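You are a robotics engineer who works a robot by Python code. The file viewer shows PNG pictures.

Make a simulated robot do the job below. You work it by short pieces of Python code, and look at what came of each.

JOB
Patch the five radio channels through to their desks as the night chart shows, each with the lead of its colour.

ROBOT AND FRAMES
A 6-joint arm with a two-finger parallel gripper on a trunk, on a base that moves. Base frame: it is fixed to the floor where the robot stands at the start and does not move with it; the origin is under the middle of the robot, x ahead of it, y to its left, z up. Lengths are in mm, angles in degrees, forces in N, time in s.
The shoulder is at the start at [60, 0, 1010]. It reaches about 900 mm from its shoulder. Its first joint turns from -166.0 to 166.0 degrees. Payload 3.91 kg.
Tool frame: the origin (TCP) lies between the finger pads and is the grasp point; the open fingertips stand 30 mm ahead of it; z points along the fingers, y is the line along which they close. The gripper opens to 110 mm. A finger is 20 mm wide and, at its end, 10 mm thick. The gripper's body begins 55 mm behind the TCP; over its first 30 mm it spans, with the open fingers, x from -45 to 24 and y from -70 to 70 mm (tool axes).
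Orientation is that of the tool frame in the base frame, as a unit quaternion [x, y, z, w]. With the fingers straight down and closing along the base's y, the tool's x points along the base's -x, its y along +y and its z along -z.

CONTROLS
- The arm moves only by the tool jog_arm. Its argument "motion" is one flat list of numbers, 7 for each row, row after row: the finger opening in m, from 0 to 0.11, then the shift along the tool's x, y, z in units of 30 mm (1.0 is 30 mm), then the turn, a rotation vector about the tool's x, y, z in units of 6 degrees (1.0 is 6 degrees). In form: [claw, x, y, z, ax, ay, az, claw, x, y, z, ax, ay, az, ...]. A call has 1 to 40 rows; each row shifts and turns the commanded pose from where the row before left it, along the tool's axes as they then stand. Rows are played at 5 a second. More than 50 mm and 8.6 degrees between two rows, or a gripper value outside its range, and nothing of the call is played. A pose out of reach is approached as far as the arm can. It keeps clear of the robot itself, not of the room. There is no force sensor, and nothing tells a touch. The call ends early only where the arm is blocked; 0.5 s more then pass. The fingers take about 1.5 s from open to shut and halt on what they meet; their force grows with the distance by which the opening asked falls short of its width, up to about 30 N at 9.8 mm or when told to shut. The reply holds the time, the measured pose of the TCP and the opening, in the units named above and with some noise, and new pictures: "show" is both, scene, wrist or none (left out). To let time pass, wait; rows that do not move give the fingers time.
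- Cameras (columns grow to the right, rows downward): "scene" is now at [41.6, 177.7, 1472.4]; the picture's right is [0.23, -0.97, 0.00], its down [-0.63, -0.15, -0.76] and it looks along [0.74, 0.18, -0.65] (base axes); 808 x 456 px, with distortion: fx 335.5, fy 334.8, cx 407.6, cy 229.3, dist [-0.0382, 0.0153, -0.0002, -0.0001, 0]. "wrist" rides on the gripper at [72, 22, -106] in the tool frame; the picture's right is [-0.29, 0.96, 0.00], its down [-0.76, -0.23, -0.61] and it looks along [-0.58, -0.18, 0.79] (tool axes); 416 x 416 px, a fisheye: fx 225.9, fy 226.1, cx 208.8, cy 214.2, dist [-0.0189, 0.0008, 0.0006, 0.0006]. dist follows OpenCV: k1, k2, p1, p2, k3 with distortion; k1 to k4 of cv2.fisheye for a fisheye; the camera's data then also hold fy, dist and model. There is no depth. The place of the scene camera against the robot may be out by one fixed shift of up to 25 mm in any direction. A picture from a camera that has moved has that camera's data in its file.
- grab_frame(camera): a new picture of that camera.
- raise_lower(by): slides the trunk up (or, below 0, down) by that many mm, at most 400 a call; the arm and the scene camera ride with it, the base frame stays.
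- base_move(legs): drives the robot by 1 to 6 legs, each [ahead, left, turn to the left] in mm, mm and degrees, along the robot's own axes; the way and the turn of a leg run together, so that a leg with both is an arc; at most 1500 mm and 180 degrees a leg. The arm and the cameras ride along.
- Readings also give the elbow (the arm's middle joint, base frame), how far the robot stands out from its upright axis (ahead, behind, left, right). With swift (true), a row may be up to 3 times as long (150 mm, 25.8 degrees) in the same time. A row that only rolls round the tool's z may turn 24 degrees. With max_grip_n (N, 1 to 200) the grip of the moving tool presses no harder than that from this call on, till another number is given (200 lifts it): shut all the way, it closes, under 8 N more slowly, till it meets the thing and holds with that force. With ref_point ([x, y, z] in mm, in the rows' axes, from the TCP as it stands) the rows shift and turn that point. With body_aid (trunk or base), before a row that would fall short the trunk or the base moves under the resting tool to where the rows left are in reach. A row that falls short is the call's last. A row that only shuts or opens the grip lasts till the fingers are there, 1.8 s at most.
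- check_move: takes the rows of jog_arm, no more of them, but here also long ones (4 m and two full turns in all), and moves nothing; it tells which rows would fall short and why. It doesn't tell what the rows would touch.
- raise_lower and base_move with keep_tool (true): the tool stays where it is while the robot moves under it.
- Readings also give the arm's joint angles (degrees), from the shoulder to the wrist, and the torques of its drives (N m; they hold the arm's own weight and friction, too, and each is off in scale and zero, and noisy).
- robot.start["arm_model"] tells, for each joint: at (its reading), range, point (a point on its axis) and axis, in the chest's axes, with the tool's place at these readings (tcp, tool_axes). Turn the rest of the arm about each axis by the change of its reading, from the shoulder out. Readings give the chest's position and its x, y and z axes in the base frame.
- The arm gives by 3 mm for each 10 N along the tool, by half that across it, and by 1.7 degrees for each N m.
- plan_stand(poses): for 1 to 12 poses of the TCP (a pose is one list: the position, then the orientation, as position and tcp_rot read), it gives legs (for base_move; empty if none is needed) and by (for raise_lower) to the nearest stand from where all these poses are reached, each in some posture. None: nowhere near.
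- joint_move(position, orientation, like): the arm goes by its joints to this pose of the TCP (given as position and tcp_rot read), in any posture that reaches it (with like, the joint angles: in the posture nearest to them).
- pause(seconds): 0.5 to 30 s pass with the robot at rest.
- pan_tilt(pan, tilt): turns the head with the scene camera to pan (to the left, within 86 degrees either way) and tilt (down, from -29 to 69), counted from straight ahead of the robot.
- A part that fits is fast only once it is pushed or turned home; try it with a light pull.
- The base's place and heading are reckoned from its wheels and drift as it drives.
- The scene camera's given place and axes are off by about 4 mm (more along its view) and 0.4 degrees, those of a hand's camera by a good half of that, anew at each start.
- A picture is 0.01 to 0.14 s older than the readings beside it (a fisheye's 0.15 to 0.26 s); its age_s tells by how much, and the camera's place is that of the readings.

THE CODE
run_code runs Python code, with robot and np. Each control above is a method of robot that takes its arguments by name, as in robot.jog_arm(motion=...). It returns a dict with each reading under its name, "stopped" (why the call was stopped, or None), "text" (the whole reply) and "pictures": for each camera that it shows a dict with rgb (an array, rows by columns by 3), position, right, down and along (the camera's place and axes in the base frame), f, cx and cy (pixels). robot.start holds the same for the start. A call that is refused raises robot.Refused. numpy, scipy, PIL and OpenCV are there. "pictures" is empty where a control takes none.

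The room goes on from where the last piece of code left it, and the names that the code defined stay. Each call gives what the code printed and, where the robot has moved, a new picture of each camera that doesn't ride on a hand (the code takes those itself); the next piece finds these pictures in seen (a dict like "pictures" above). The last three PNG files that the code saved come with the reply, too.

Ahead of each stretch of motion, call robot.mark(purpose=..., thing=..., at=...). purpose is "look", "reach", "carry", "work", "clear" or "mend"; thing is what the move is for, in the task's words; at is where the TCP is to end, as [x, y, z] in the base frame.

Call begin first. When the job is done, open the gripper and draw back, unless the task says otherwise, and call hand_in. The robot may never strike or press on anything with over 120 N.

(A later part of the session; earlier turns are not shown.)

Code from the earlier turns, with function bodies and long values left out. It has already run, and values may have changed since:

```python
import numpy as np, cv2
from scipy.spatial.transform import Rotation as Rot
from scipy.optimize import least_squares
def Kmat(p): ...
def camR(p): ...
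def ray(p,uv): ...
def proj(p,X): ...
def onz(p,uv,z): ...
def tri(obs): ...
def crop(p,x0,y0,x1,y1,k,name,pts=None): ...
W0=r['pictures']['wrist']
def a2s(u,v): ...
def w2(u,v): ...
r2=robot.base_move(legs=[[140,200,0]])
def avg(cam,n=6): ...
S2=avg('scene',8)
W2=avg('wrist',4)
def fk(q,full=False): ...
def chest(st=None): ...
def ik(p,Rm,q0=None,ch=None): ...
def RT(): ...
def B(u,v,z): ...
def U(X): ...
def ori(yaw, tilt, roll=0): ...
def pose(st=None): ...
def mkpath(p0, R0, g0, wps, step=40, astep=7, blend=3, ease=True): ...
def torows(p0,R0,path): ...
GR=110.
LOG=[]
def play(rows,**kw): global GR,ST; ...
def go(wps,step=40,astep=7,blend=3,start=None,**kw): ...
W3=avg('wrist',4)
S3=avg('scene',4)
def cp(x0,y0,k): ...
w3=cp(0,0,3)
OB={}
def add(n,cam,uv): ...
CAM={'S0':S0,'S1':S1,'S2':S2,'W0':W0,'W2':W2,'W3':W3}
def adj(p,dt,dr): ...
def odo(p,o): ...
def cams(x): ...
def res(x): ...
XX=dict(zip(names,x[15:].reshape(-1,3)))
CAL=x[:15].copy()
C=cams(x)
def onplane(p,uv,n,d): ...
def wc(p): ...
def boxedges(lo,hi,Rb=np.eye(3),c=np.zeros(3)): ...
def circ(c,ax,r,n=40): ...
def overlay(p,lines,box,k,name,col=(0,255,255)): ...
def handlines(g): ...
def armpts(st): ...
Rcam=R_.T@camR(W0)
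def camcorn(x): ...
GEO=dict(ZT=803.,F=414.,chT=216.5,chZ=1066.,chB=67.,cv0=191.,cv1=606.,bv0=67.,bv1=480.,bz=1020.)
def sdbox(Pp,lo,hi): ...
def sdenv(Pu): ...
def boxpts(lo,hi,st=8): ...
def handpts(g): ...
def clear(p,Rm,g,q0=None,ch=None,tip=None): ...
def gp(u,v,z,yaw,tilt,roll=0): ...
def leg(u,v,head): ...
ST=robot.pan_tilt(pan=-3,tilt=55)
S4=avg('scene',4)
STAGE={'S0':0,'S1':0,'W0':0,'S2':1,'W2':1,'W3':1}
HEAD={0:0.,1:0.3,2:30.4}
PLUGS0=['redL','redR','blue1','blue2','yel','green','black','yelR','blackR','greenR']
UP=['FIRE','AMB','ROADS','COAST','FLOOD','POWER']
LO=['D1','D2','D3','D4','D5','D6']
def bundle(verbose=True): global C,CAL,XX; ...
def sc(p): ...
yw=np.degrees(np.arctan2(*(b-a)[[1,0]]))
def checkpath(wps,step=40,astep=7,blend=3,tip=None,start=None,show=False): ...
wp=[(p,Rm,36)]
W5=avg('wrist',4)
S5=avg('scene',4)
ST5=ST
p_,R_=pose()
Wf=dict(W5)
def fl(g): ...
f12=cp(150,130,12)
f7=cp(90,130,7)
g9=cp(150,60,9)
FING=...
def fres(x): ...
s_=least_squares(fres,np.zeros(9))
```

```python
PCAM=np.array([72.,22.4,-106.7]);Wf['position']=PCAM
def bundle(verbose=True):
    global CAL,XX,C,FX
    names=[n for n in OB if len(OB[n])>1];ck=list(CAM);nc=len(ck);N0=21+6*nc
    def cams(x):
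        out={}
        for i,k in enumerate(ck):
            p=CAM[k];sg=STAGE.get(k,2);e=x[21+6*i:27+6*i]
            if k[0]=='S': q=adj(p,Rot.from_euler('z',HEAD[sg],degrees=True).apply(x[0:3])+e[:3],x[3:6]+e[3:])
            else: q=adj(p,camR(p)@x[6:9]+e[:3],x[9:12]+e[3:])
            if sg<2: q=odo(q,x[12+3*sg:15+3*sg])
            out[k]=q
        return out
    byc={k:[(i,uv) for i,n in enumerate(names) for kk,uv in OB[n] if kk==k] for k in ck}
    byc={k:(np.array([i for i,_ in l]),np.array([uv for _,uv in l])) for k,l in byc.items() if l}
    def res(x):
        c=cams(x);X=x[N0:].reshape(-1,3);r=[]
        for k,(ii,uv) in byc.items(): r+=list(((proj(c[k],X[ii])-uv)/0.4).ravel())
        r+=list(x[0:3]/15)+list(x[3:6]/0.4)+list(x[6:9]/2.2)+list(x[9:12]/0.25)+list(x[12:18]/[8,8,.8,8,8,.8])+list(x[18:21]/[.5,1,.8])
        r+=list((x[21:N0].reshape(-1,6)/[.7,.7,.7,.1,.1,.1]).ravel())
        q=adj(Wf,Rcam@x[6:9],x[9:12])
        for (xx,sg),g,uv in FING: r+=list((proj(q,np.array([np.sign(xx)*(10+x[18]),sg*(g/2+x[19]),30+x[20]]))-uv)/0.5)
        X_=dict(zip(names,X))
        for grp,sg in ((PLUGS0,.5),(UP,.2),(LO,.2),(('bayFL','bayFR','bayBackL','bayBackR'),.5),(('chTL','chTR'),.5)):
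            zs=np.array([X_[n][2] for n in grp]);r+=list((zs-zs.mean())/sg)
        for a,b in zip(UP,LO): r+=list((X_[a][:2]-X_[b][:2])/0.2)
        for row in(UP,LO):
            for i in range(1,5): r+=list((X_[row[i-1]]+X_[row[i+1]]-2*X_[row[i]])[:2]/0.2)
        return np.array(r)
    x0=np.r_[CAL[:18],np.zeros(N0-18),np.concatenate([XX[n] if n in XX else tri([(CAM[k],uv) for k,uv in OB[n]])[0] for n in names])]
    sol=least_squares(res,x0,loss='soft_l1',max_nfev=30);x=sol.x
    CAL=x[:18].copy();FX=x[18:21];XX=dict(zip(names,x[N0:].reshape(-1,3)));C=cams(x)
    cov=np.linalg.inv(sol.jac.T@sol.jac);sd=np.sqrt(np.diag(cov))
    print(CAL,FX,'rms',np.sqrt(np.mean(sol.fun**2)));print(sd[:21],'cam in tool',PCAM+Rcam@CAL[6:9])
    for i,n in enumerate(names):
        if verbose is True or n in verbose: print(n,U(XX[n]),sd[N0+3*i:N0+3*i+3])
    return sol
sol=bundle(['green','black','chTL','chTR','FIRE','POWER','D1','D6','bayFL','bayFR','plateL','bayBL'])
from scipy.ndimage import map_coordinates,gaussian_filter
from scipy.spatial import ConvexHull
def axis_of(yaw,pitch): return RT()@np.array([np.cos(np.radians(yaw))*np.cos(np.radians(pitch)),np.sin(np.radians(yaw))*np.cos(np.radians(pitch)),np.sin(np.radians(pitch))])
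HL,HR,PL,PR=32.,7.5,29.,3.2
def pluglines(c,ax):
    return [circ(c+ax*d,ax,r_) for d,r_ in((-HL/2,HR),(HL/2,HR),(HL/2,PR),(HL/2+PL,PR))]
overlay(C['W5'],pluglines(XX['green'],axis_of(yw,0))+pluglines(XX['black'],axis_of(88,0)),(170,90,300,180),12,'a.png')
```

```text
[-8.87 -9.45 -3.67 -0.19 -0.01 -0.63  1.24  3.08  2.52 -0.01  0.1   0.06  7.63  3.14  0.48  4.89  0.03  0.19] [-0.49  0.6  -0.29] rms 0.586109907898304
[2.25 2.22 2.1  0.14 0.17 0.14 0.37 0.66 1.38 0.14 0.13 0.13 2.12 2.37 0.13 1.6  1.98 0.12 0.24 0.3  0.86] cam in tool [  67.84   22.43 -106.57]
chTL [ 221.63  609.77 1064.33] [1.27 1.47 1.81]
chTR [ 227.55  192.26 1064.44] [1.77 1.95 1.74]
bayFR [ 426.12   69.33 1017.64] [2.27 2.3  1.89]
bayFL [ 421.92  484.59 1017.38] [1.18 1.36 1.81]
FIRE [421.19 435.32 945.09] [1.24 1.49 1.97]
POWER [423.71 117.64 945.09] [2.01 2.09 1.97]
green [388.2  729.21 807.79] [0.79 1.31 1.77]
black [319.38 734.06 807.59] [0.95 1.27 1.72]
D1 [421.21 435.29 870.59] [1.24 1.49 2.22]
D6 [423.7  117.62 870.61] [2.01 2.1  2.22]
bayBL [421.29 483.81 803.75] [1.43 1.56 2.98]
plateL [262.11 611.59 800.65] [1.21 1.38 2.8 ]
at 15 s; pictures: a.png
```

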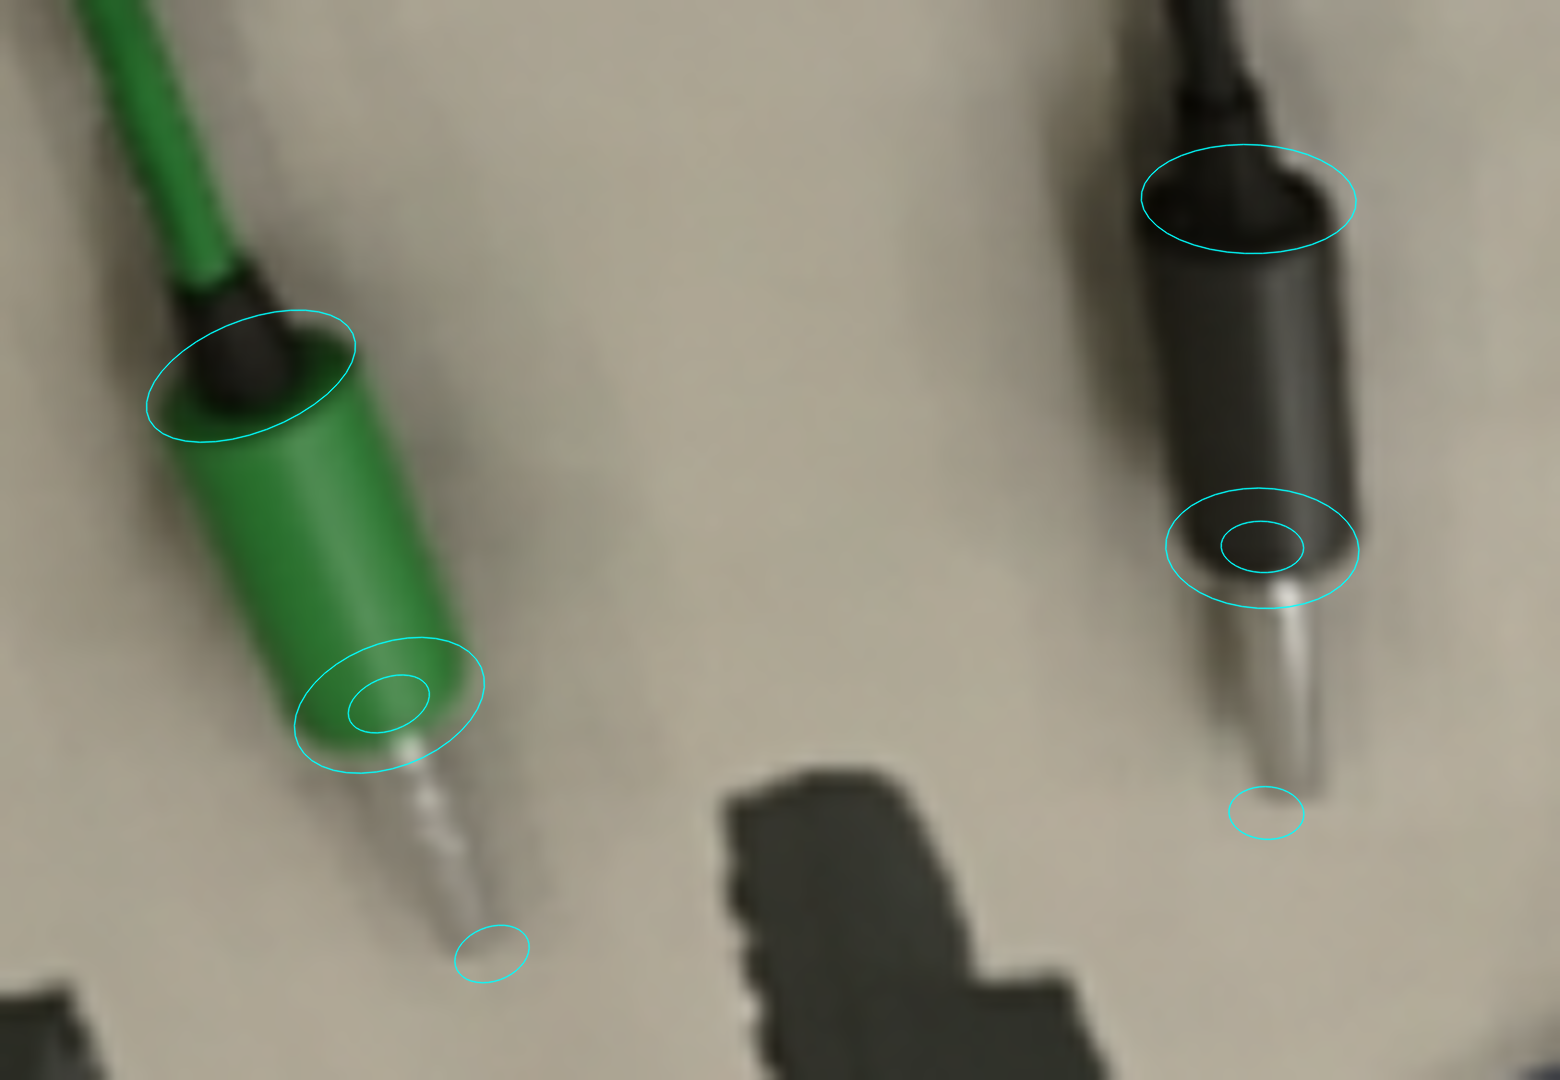

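```python
HL,HR,PL,PR=30.,7.,29.,3.2
Rcam=Rcam@np.eye(3); _d=Rot.from_rotvec(np.radians([0.05,0.045,-0.015])).as_matrix(); RCAM=Rcam@_d
def cpose(W=None):
    W=W or robot.grab_frame(camera='wrist')['pictures']['wrist']
    Rm=camR(W)@RCAM.T;return W['position']-Rm@PCAM,Rm
def go(wps,step=40,astep=7,blend=3,start=None,**kw):
    p0,R0=start or cpose()
    path=mkpath(p0,R0,GR,wps,step,astep,blend)
    r_=play(torows(p0,R0,path),**kw)
    p,Rm=cpose()
    print('t',ST['t'],'U',U(p),'err',(p-wps[-1][0])@RT(),'read-cam',(ST['position']-p)@RT(),'rot err',Rot.from_matrix(wps[-1][1].T@Rm).as_rotvec(degrees=True),'gap',ST['finger_gap'],'\n q',ST['joint angles'],'tau',ST['joint torques'],'chest',ST['chest position'])
    return r_
def gz(tilt): return 30-(6.7-10*np.sin(np.radians(tilt)))/np.cos(np.radians(tilt))
GZ=gz(20);print(GZ,ST['joint torques'])
p,Rm=gp(388.3,727,807.8,89.8,20)
go([(p+[0,0,8],Rm,30,25),(p,Rm,30,5)],blend=1.5)
W6=avg('wrist',4)
def fl3(g): 
    p_,R_=cpose();return [l@R_.T+p_ for l in fl(g)]
overlay(wc(W6),pluglines(XX['green'],axis_of(89.5,0)),(150,120,270,230),12,'a.png')
```

```text
26.509711267073413 [-0.24, -21.89, -0.16, -5.14, 0.25, -0.02, 0.04]
t 16.5 U [387.88 717.43 832.63] err [-0.38 -0.51 -0.08] read-cam [-0.38  0.95  0.27] rot err [-0.36 -0.21 -0.17] gap 30.5 
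 q [-18.4, 73.6, 0.0, 60.6, 28.8, 43.1, -92.3] tau [-0.03, -22.6, -0.24, -5.03, 0.36, 0.05, 0.02] chest [234.6, 223.1, 1150.3]
at 17 s; pictures: scene, a.png
```

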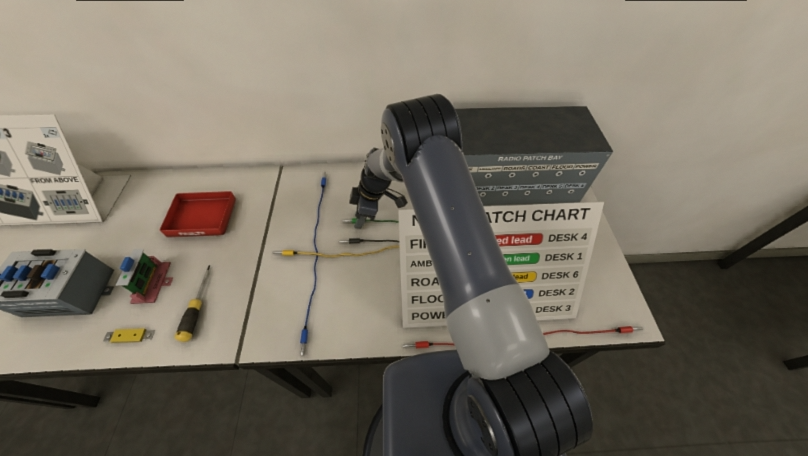

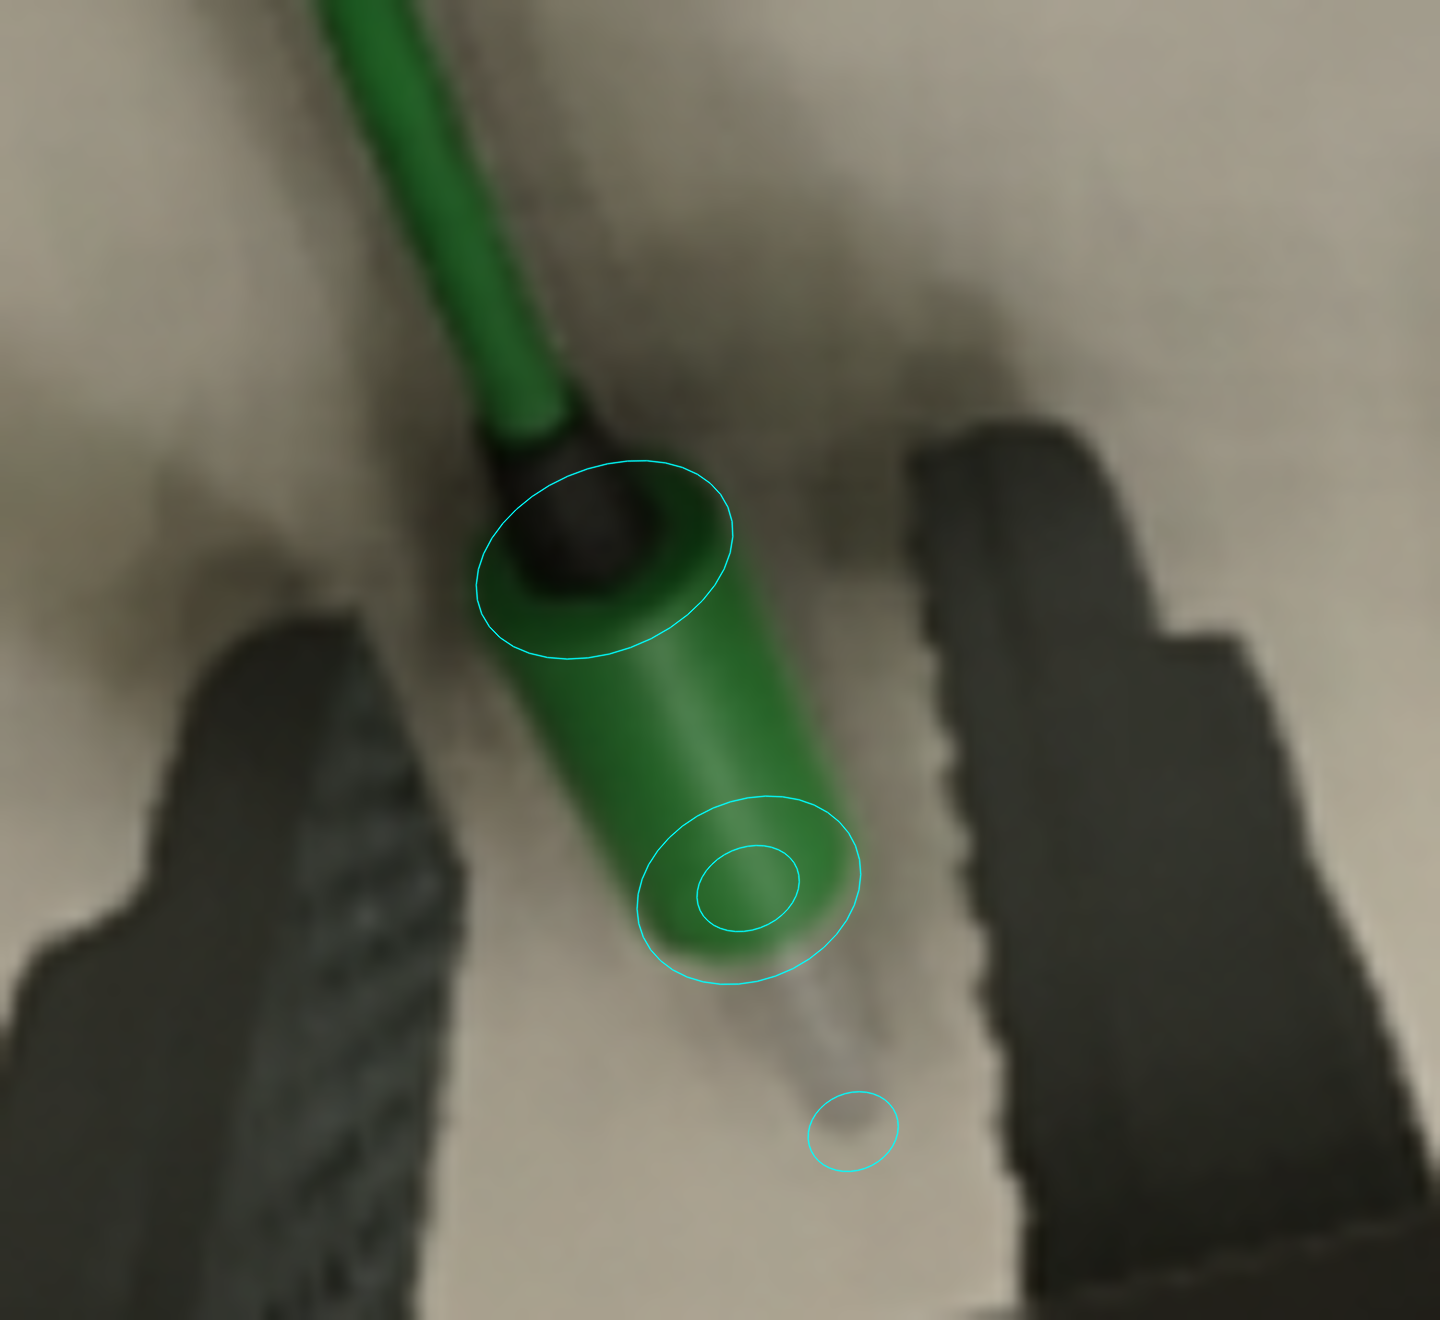

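```python
p0,R0=cpose()
go([(p0+[0,0,-2],R0,24)],blend=1)
W7=avg('wrist',4)
overlay(wc(W7),pluglines(XX['green'],axis_of(89.5,0)),(150,120,270,230),12,'a.png')
```

```text
t 17.2 U [387.79 717.4  832.08] err [-0.09 -0.02  1.44] read-cam [-1.03  1.29 -0.48] rot err [ 0.18  0.08 -0.1 ] gap 24.2 
 q [-18.4, 73.7, 0.0, 60.6, 28.8, 42.8, -92.3] tau [1.14, -21.0, -0.07, -5.12, 0.08, -0.43, 0.03] chest [234.4, 222.9, 1150.4]
at 17 s; pictures: scene, a.png
```

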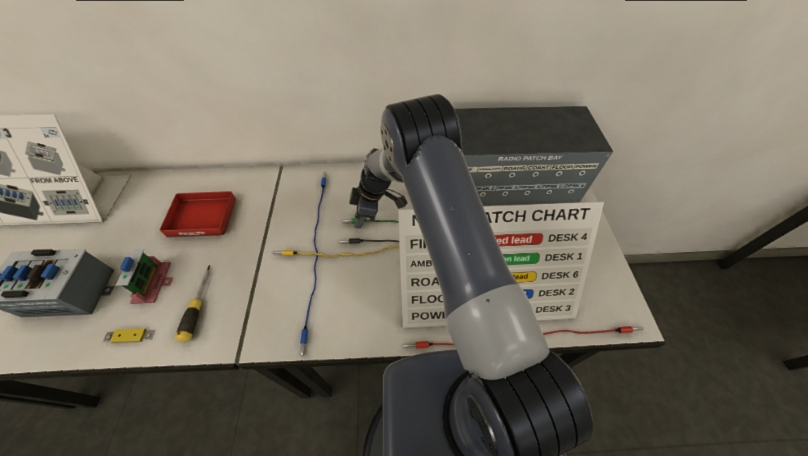

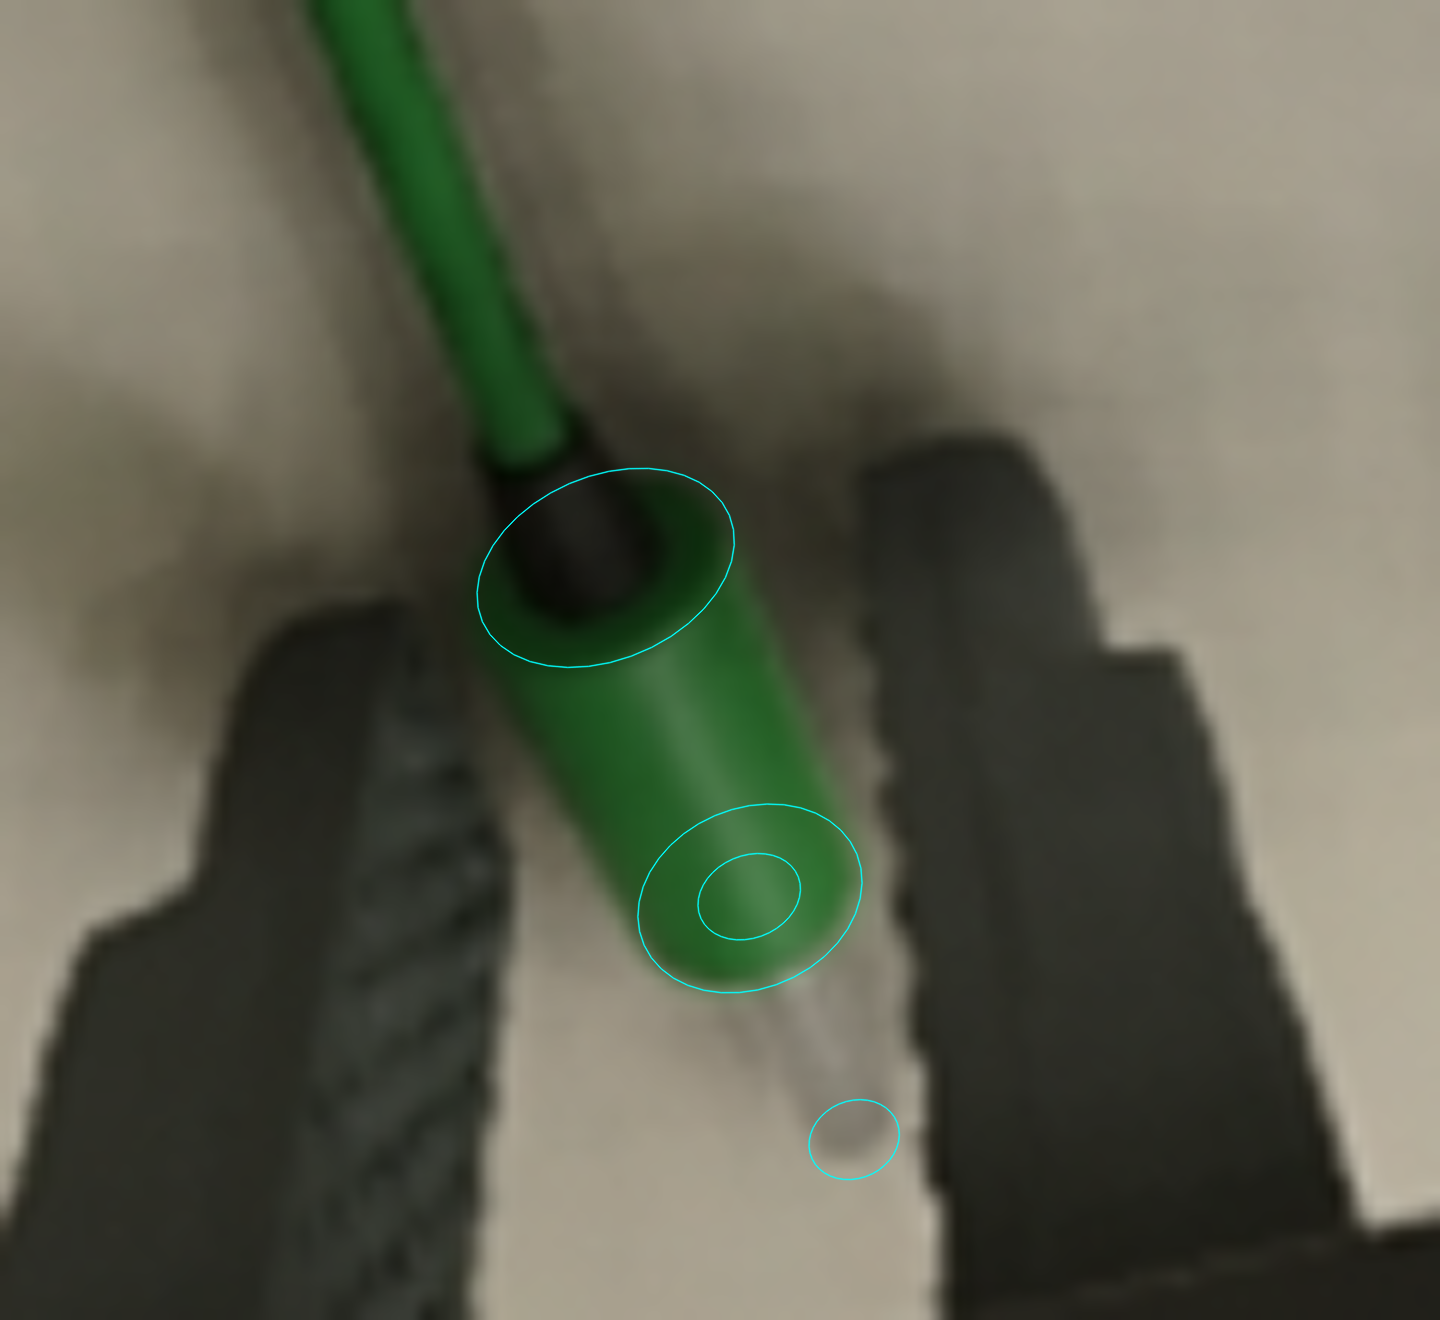

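```python
ZT=800.5;ZP=807.5
p0,R0=cpose()
play([[0.016,*(R0.T@[0,0,1.2]/30),0,0,0],[0,0,0,0,0,0,0]])
print(ST['text']);print(U(cpose()[0]))
W8=avg('wrist',4)
overlay(wc(W8),pluglines(XX['green'],axis_of(89.5,0)),(150,120,270,230),12,'a.png')
```

```text
t: 17.9
position: [617.9, 736.9, 831.6]
tcp_rot: [0.854, -0.489, -0.152, -0.086]
finger_gap: 13.3
joint angles: [-18.5, 73.7, 0.0, 60.5, 28.7, 42.9, -92.1]
joint torques: [-0.53, -22.74, -0.02, -4.53, 0.3, 0.06, 0.08]
elbow: [512.0, 507.4, 1280.5]
joints allow a turn about the tool's z of: [260.0, -80.0]
trunk travel left (down, up): [-590.0, 0.0]
robot x, y, heading: [231.5, 222.8, 30.3]
stands out: [649.0, 296.0, 296.0, 296.0]
chest position: [234.6, 223.0, 1150.3]
chest axes: [[0.8616, 0.5075, -0.0012], [-0.5075, 0.8616, -0.0009], [0.0005, 0.0014, 1.0]]
head pan, tilt: [-3.0, 55.0]
[387.9  717.67 832.14]
at 18 s; pictures: scene, a.png
```

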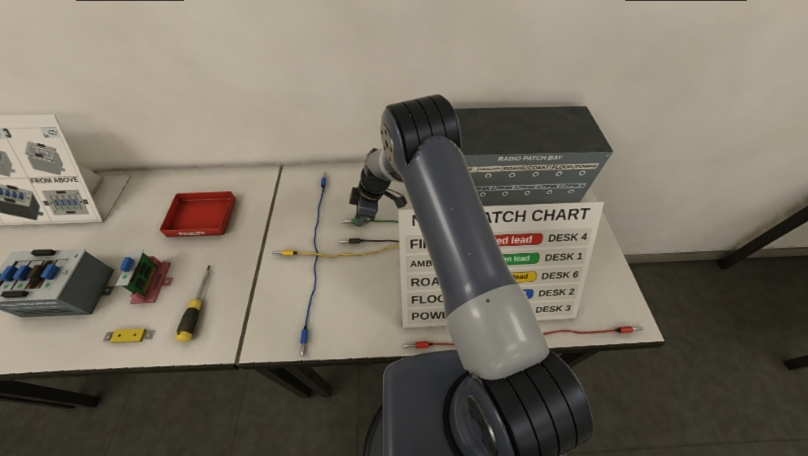

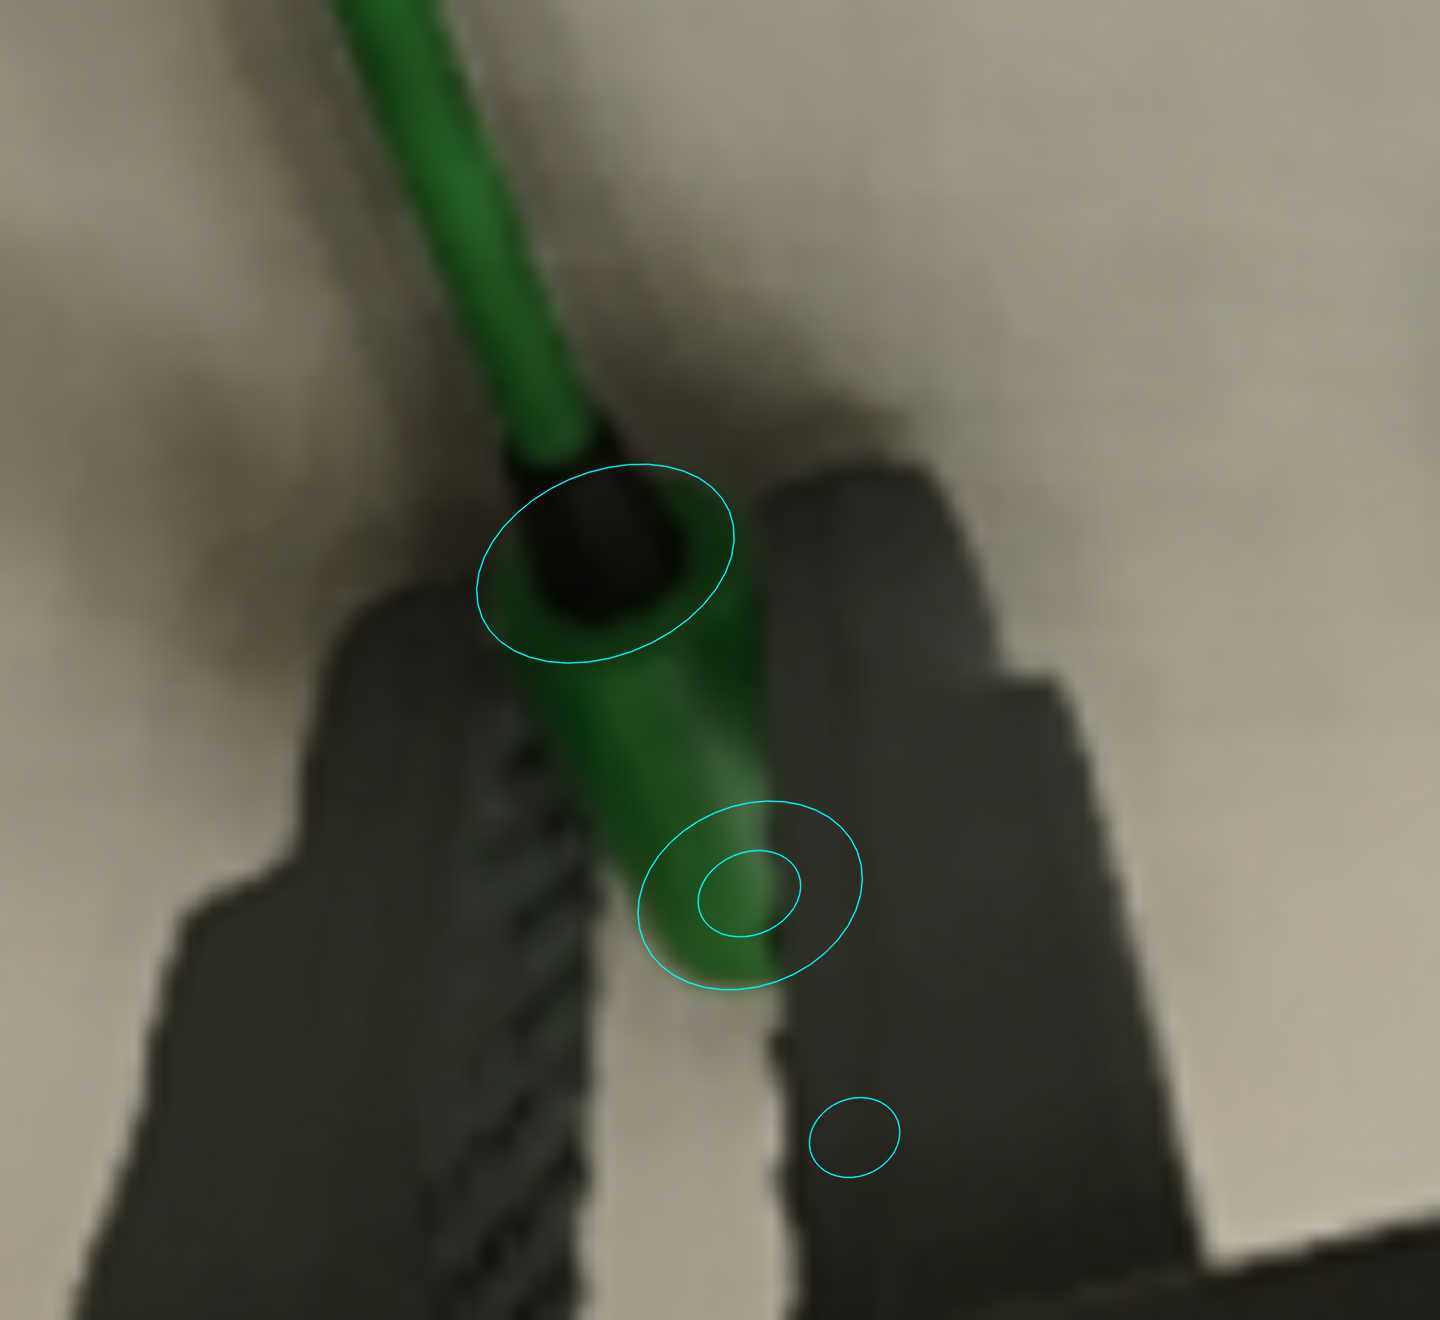

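```python
GEO.update(ZT=800.5,F=422.,chT=224.5,chZ=1064.5,chB=73.,cv0=192.,cv1=610.,bv0=69.,bv1=484.6,bz=1017.5)
p0,R0=cpose()
HC=R0.T@(B(388.2,729.2,807.6)-p0);HA=R0.T@axis_of(89.8,0);print(HC,HA)
GRASP={'W':W8,'HC':HC,'HA':HA}
wp=[(p0+[0,0,50],R0,0,25),(*gp(405,790,1050,70,25),0),(*gp(425,820,1220,45,38),0),(*gp(430,790,1305,25,40),0)]
checkpath(wp,step=36)
```

```text
[-2.41 -0.39 27.  ] [-0.94 -0.01  0.34]
rows 19 clear [((52.3, 1), 'fore2/gus'), ((53.0, 0), 'fore/chart'), ((67.9, 2), 'fore/gus'), ((74.6, 0), 'fore2/chart'), ((100.7, 6), 'cam/chart')]
qmin [-30.  33.   0.  50.  -4.  43. -92.] qmax [-18.  74.   0.  64.  29.  57.   6.] dq [ 1.  3.  0.  2.  6.  2. 10.]
at 18 s; pictures: none, as the robot has not moved
```

```python
robot.mark(purpose='carry',thing='green lead, drawn out from in front of the bay and taken to DESK 1',at=list(gp(400,435,870.6,0,20)[0]))
go(wp,step=36)
W9=avg('wrist',2);S9=avg('scene',2)
crop(W9,0,0,416,416,3,'w.png');crop(S9,200,0,500,300,5,'a.png')
```

```text
t 22.8 U [ 411.65  783.11 1326.58] err [-2.9   0.32  1.27] read-cam [-0.41 -0.75 -1.38] rot err [ 0.16 -0.1   0.13] gap 13.3 
 q [-30.5, 32.3, 0.0, 50.9, -4.6, 56.9, 6.8] tau [0.24, -17.9, -0.01, -7.55, 0.01, -0.9, -0.04] chest [234.1, 222.9, 1150.3]
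at 23 s; pictures: scene, w.png, a.png
```

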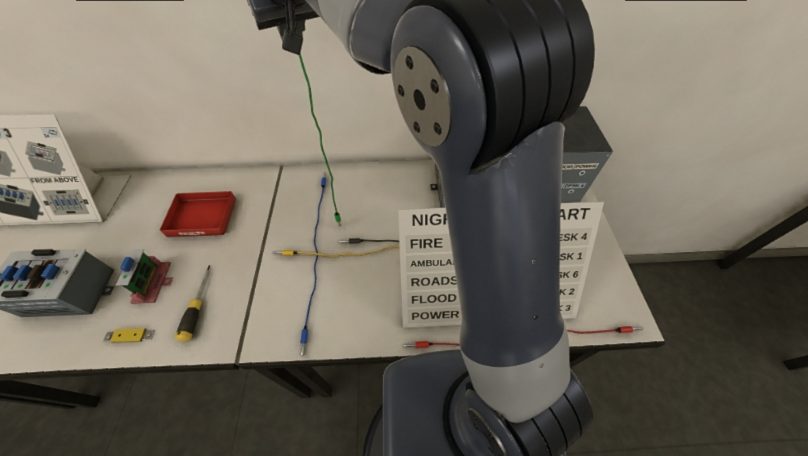

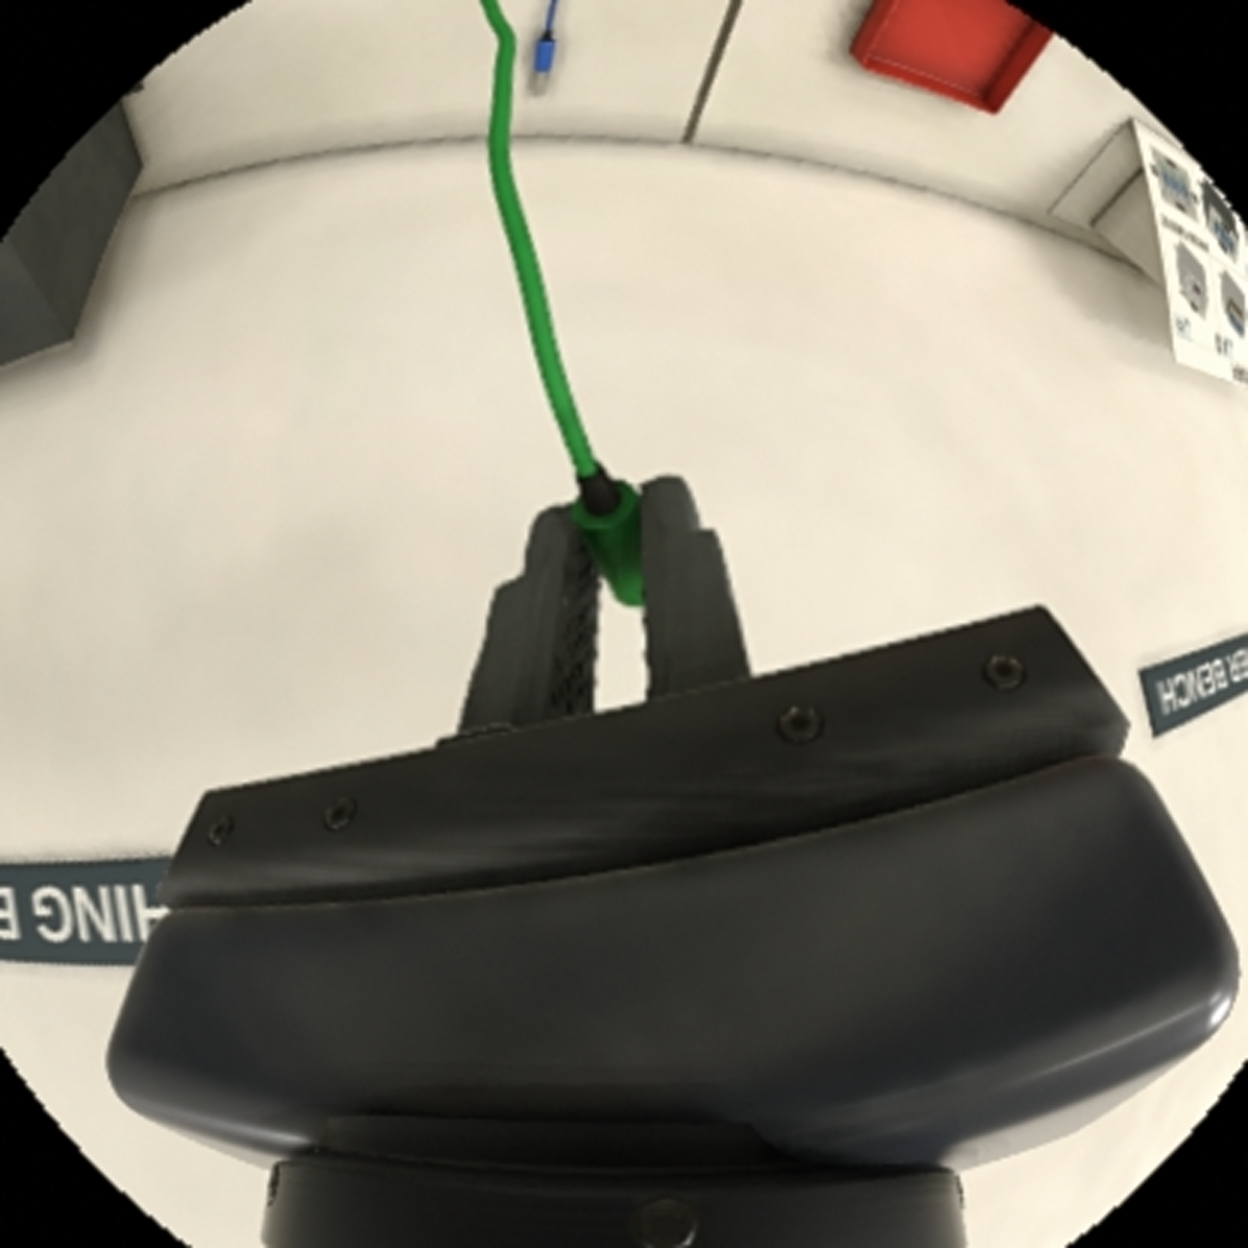

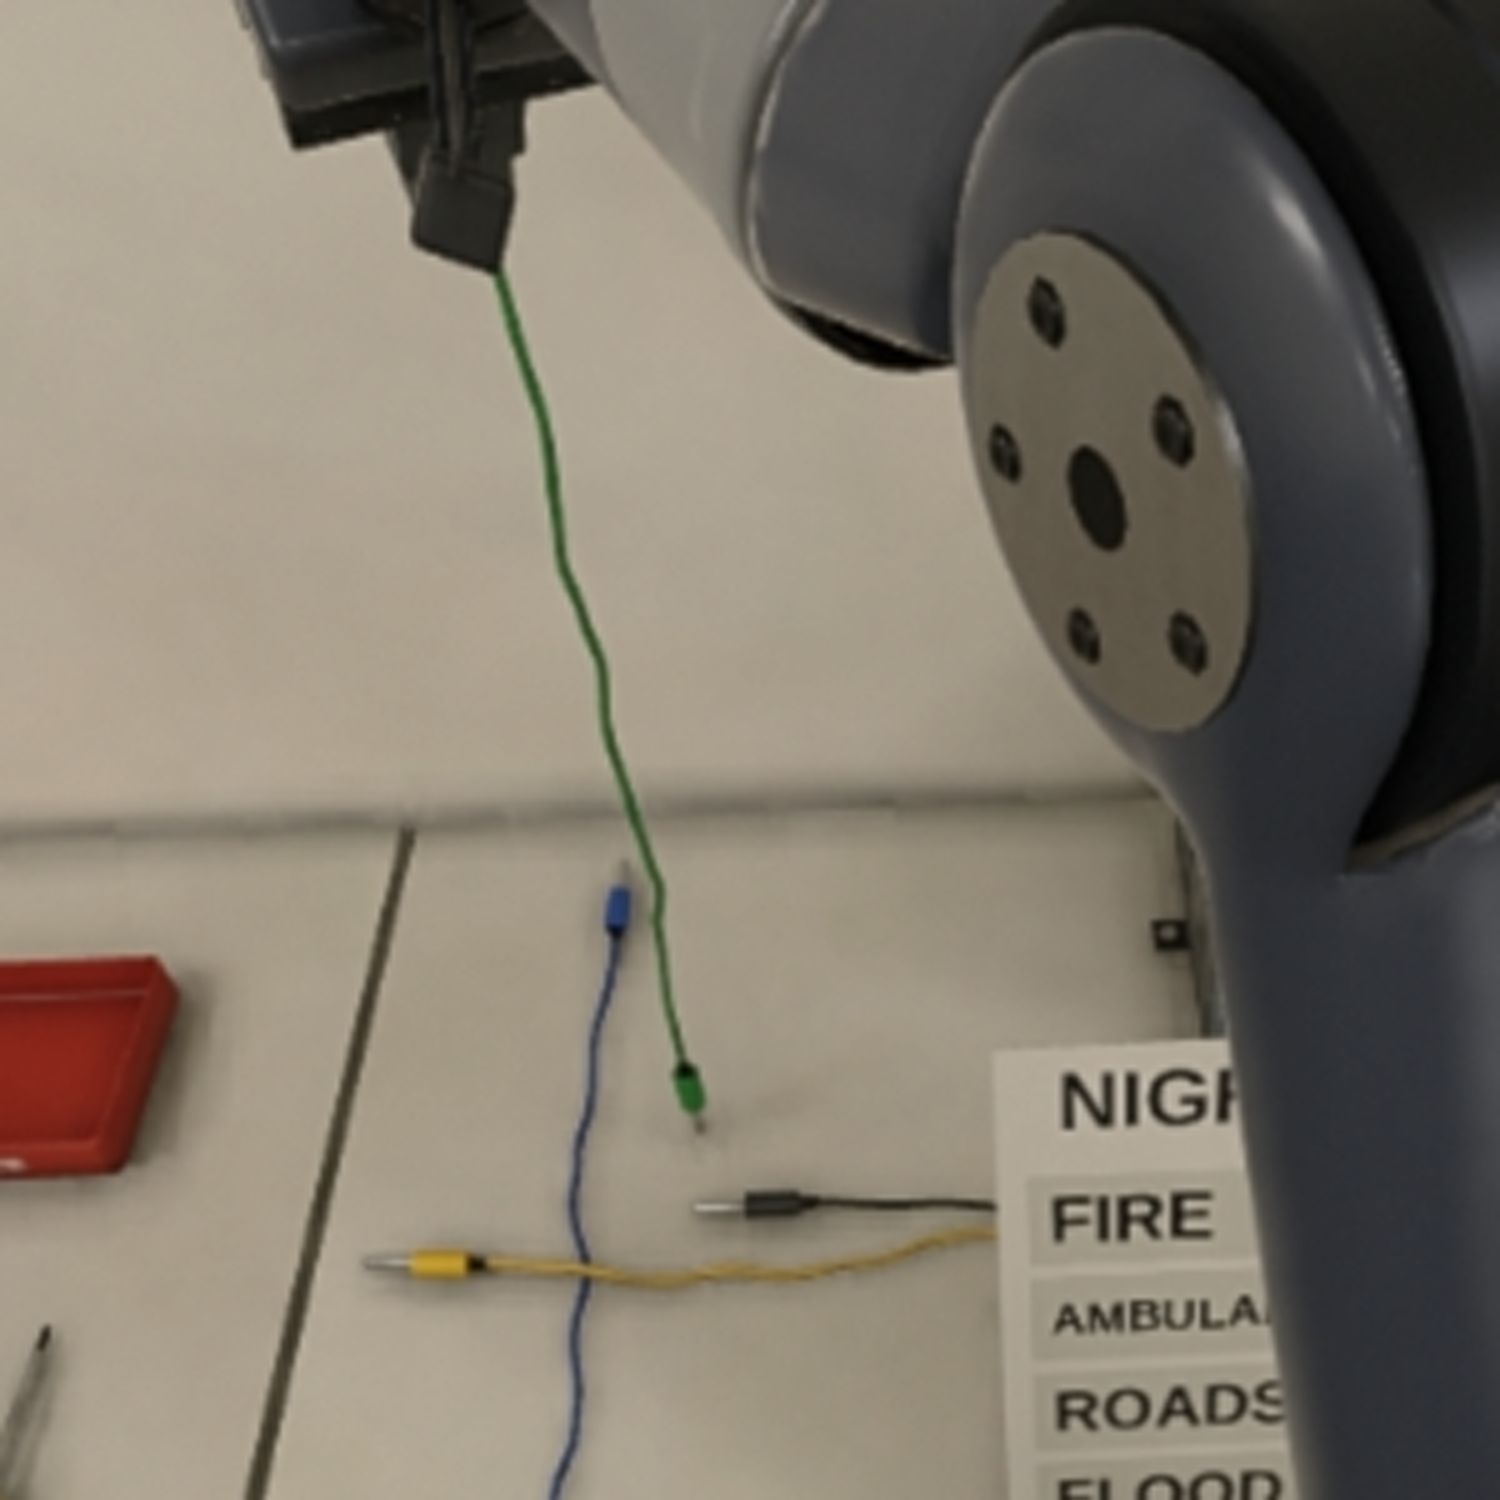

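```python
def hp(u,v,z,yaw,tilt,roll=0):
    # pose with the held plug's tip at (u,v,z)
    Rm=ori(yaw,tilt,roll);return B(u,v,z)-Rm@TIP,Rm
TIP=HC+HA*(HL/2+PL);TIP[1]=0;print(TIP)
wp=[(*gp(445,720,1220,12,28),0),(*gp(425,610,1080,0,14),0),(*gp(372,535,965,0,8),0,30),(*gp(362,488,905,0,15),0,25)]
checkpath(wp,step=36,tip=TIP,show=True)
```

```text
[-43.73   0.    42.11]
0 [ 412.6   778.26 1320.04] [-30.  32.   0.  52.  -5.  57.   7.] [(140.1, 'pin/wall'), (167.8, 'fing/wall')]
1 [ 416.17  767.53 1306.52] [-29.  33.   0.  52.  -5.  58.   9.] [(135.9, 'pin/wall'), (165.1, 'fing/wall')]
2 [ 421.95  750.11 1284.59] [-28.  34.   0.  53.  -6.  59.  11.] [(129.3, 'pin/wall'), (160.7, 'fing/wall')]
3 [ 427.22  728.43 1257.19] [-26.  36.   0.  54.  -6.  61.  13.] [(123.7, 'pin/wall'), (157.4, 'fing/wall')]
4 [ 429.41  706.67 1229.53] [-24.  37.   0.  56.  -6.  61.  15.] [(121.7, 'pin/wall'), (157.2, 'fing/wall')]
5 [ 428.49  684.85 1201.67] [-22.  38.   0.  58.  -6.  61.  16.] [(123.1, 'pin/wall'), (146.1, 'fore/gus')]
6 [ 425.61  663.01 1173.67] [-20.  39.   0.  61.  -6.  60.  16.] [(126.8, 'pin/wall'), (133.7, 'fore/gus')]
7 [ 422.68  641.21 1145.7 ] [-18.  40.   0.  64.  -5.  59.  17.] [(122.9, 'fore/gus'), (130.8, 'pin/wall')]
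8 [ 418.22  620.77 1118.7 ] [-16.  41.   0.  66.  -4.  58.  17.] [(107.8, 'fore/gus'), (136.4, 'pin/wall')]
9 [ 411.47  602.37 1093.16] [-15.  42.   0.  69.  -4.  56.  16.] [(101.3, 'fore/gus'), (110.3, 'fing/bay')]
10 [ 402.48  585.98 1069.06] [-13.  43.   0.  72.  -3.  53.  15.] [(87.4, 'fing/bay'), (93.2, 'fore/gus')]
11 [ 392.24  570.7  1045.75] [-11.  43.   0.  75.  -3.  51.  13.] [(70.1, 'fing/bay'), (82.1, 'pin/bay')]
12 [ 382.08  555.44 1022.48] [-10.  44.   0.  78.  -2.  48.  11.] [(55.7, 'fing/bay'), (66.8, 'pin/bay')]
13 [ 373.31  540.24 1000.15] [-8. 45.  0. 81. -2. 44. 10.] [(45.9, 'cam/chart'), (49.1, 'body/bay')]
14 [366.39 525.16 979.06] [-7. 46.  0. 84. -2. 39.  8.] [(24.3, 'cam/chart'), (34.0, 'body/bay')]
15 [361.36 510.2  959.25] [-5. 48.  0. 87. -2. 34.  6.] [(12.7, 'cam/chart'), (23.2, 'pin/bay')]
16 [358.   498.21 943.78] [-4. 49.  0. 89. -2. 28.  5.] [(13.9, 'pin/bay'), (17.0, 'cam/chart')]
17 [355.93 490.82 934.25] [-3. 49.  0. 91. -2. 25.  4.] [(10.5, 'pin/bay'), (19.7, 'cam/chart')]
18 [355.14 488.   930.61] [-2. 50.  0. 91. -1. 24.  4.] [(10.1, 'pin/bay'), (20.8, 'cam/chart')]
rows 19 clear [((10.1, 18), 'pin/bay'), ((12.7, 15), 'cam/chart'), ((29.3, 15), 'body/bay'), ((33.1, 18), 'cam/gus'), ((45.5, 15), 'fing/bay')]
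qmin [-30.  32.   0.  51.  -6.  24.   4.] qmax [-2. 50.  0. 91. -1. 61. 17.] dq [2. 2. 0. 3. 1. 6. 2.]
at 23 s; pictures: none, as the robot has not moved
```

```python
wp=[(*gp(445,720,1220,12,28),0),(*gp(425,610,1080,0,12),0),(*gp(381,540,960,0,7),0,30),(*gp(361,490,890,0,16),0,22)]
checkpath(wp,step=36,tip=TIP)
go(wp,step=36)
import time
time.sleep(0.4)
W10=avg('wrist',6);S10=avg('scene',4)
crop(W10,0,0,416,416,3,'w.png');crop(S10,250,100,520,280,6,'a.png')
```

```text
rows 20 clear [((11.6, 19), 'pin/bay'), ((20.3, 15), 'cam/chart'), ((21.1, 15), 'body/bay'), ((25.4, 19), 'cam/gus'), ((42.1, 19), 'neck/chart')]
qmin [-30.  32.   0.  51.  -6.  21.   4.] qmax [-3. 51.  0. 92. -2. 62. 16.] dq [2. 2. 0. 3. 1. 6. 2.]
t 28.9 U [354.48 490.21 914.24] err [ 0.78  0.21 -1.24] read-cam [-0.25 -0.08  0.46] rot err [0.23 0.01 0.01] gap 13.3 
 q [-2.7, 51.6, 0.0, 91.8, -2.8, 20.7, 5.3] tau [-0.3, -18.55, -0.38, -3.59, -0.07, -0.34, 0.03] chest [235.2, 222.4, 1149.4]
at 29 s; pictures: scene, w.png, a.png
```

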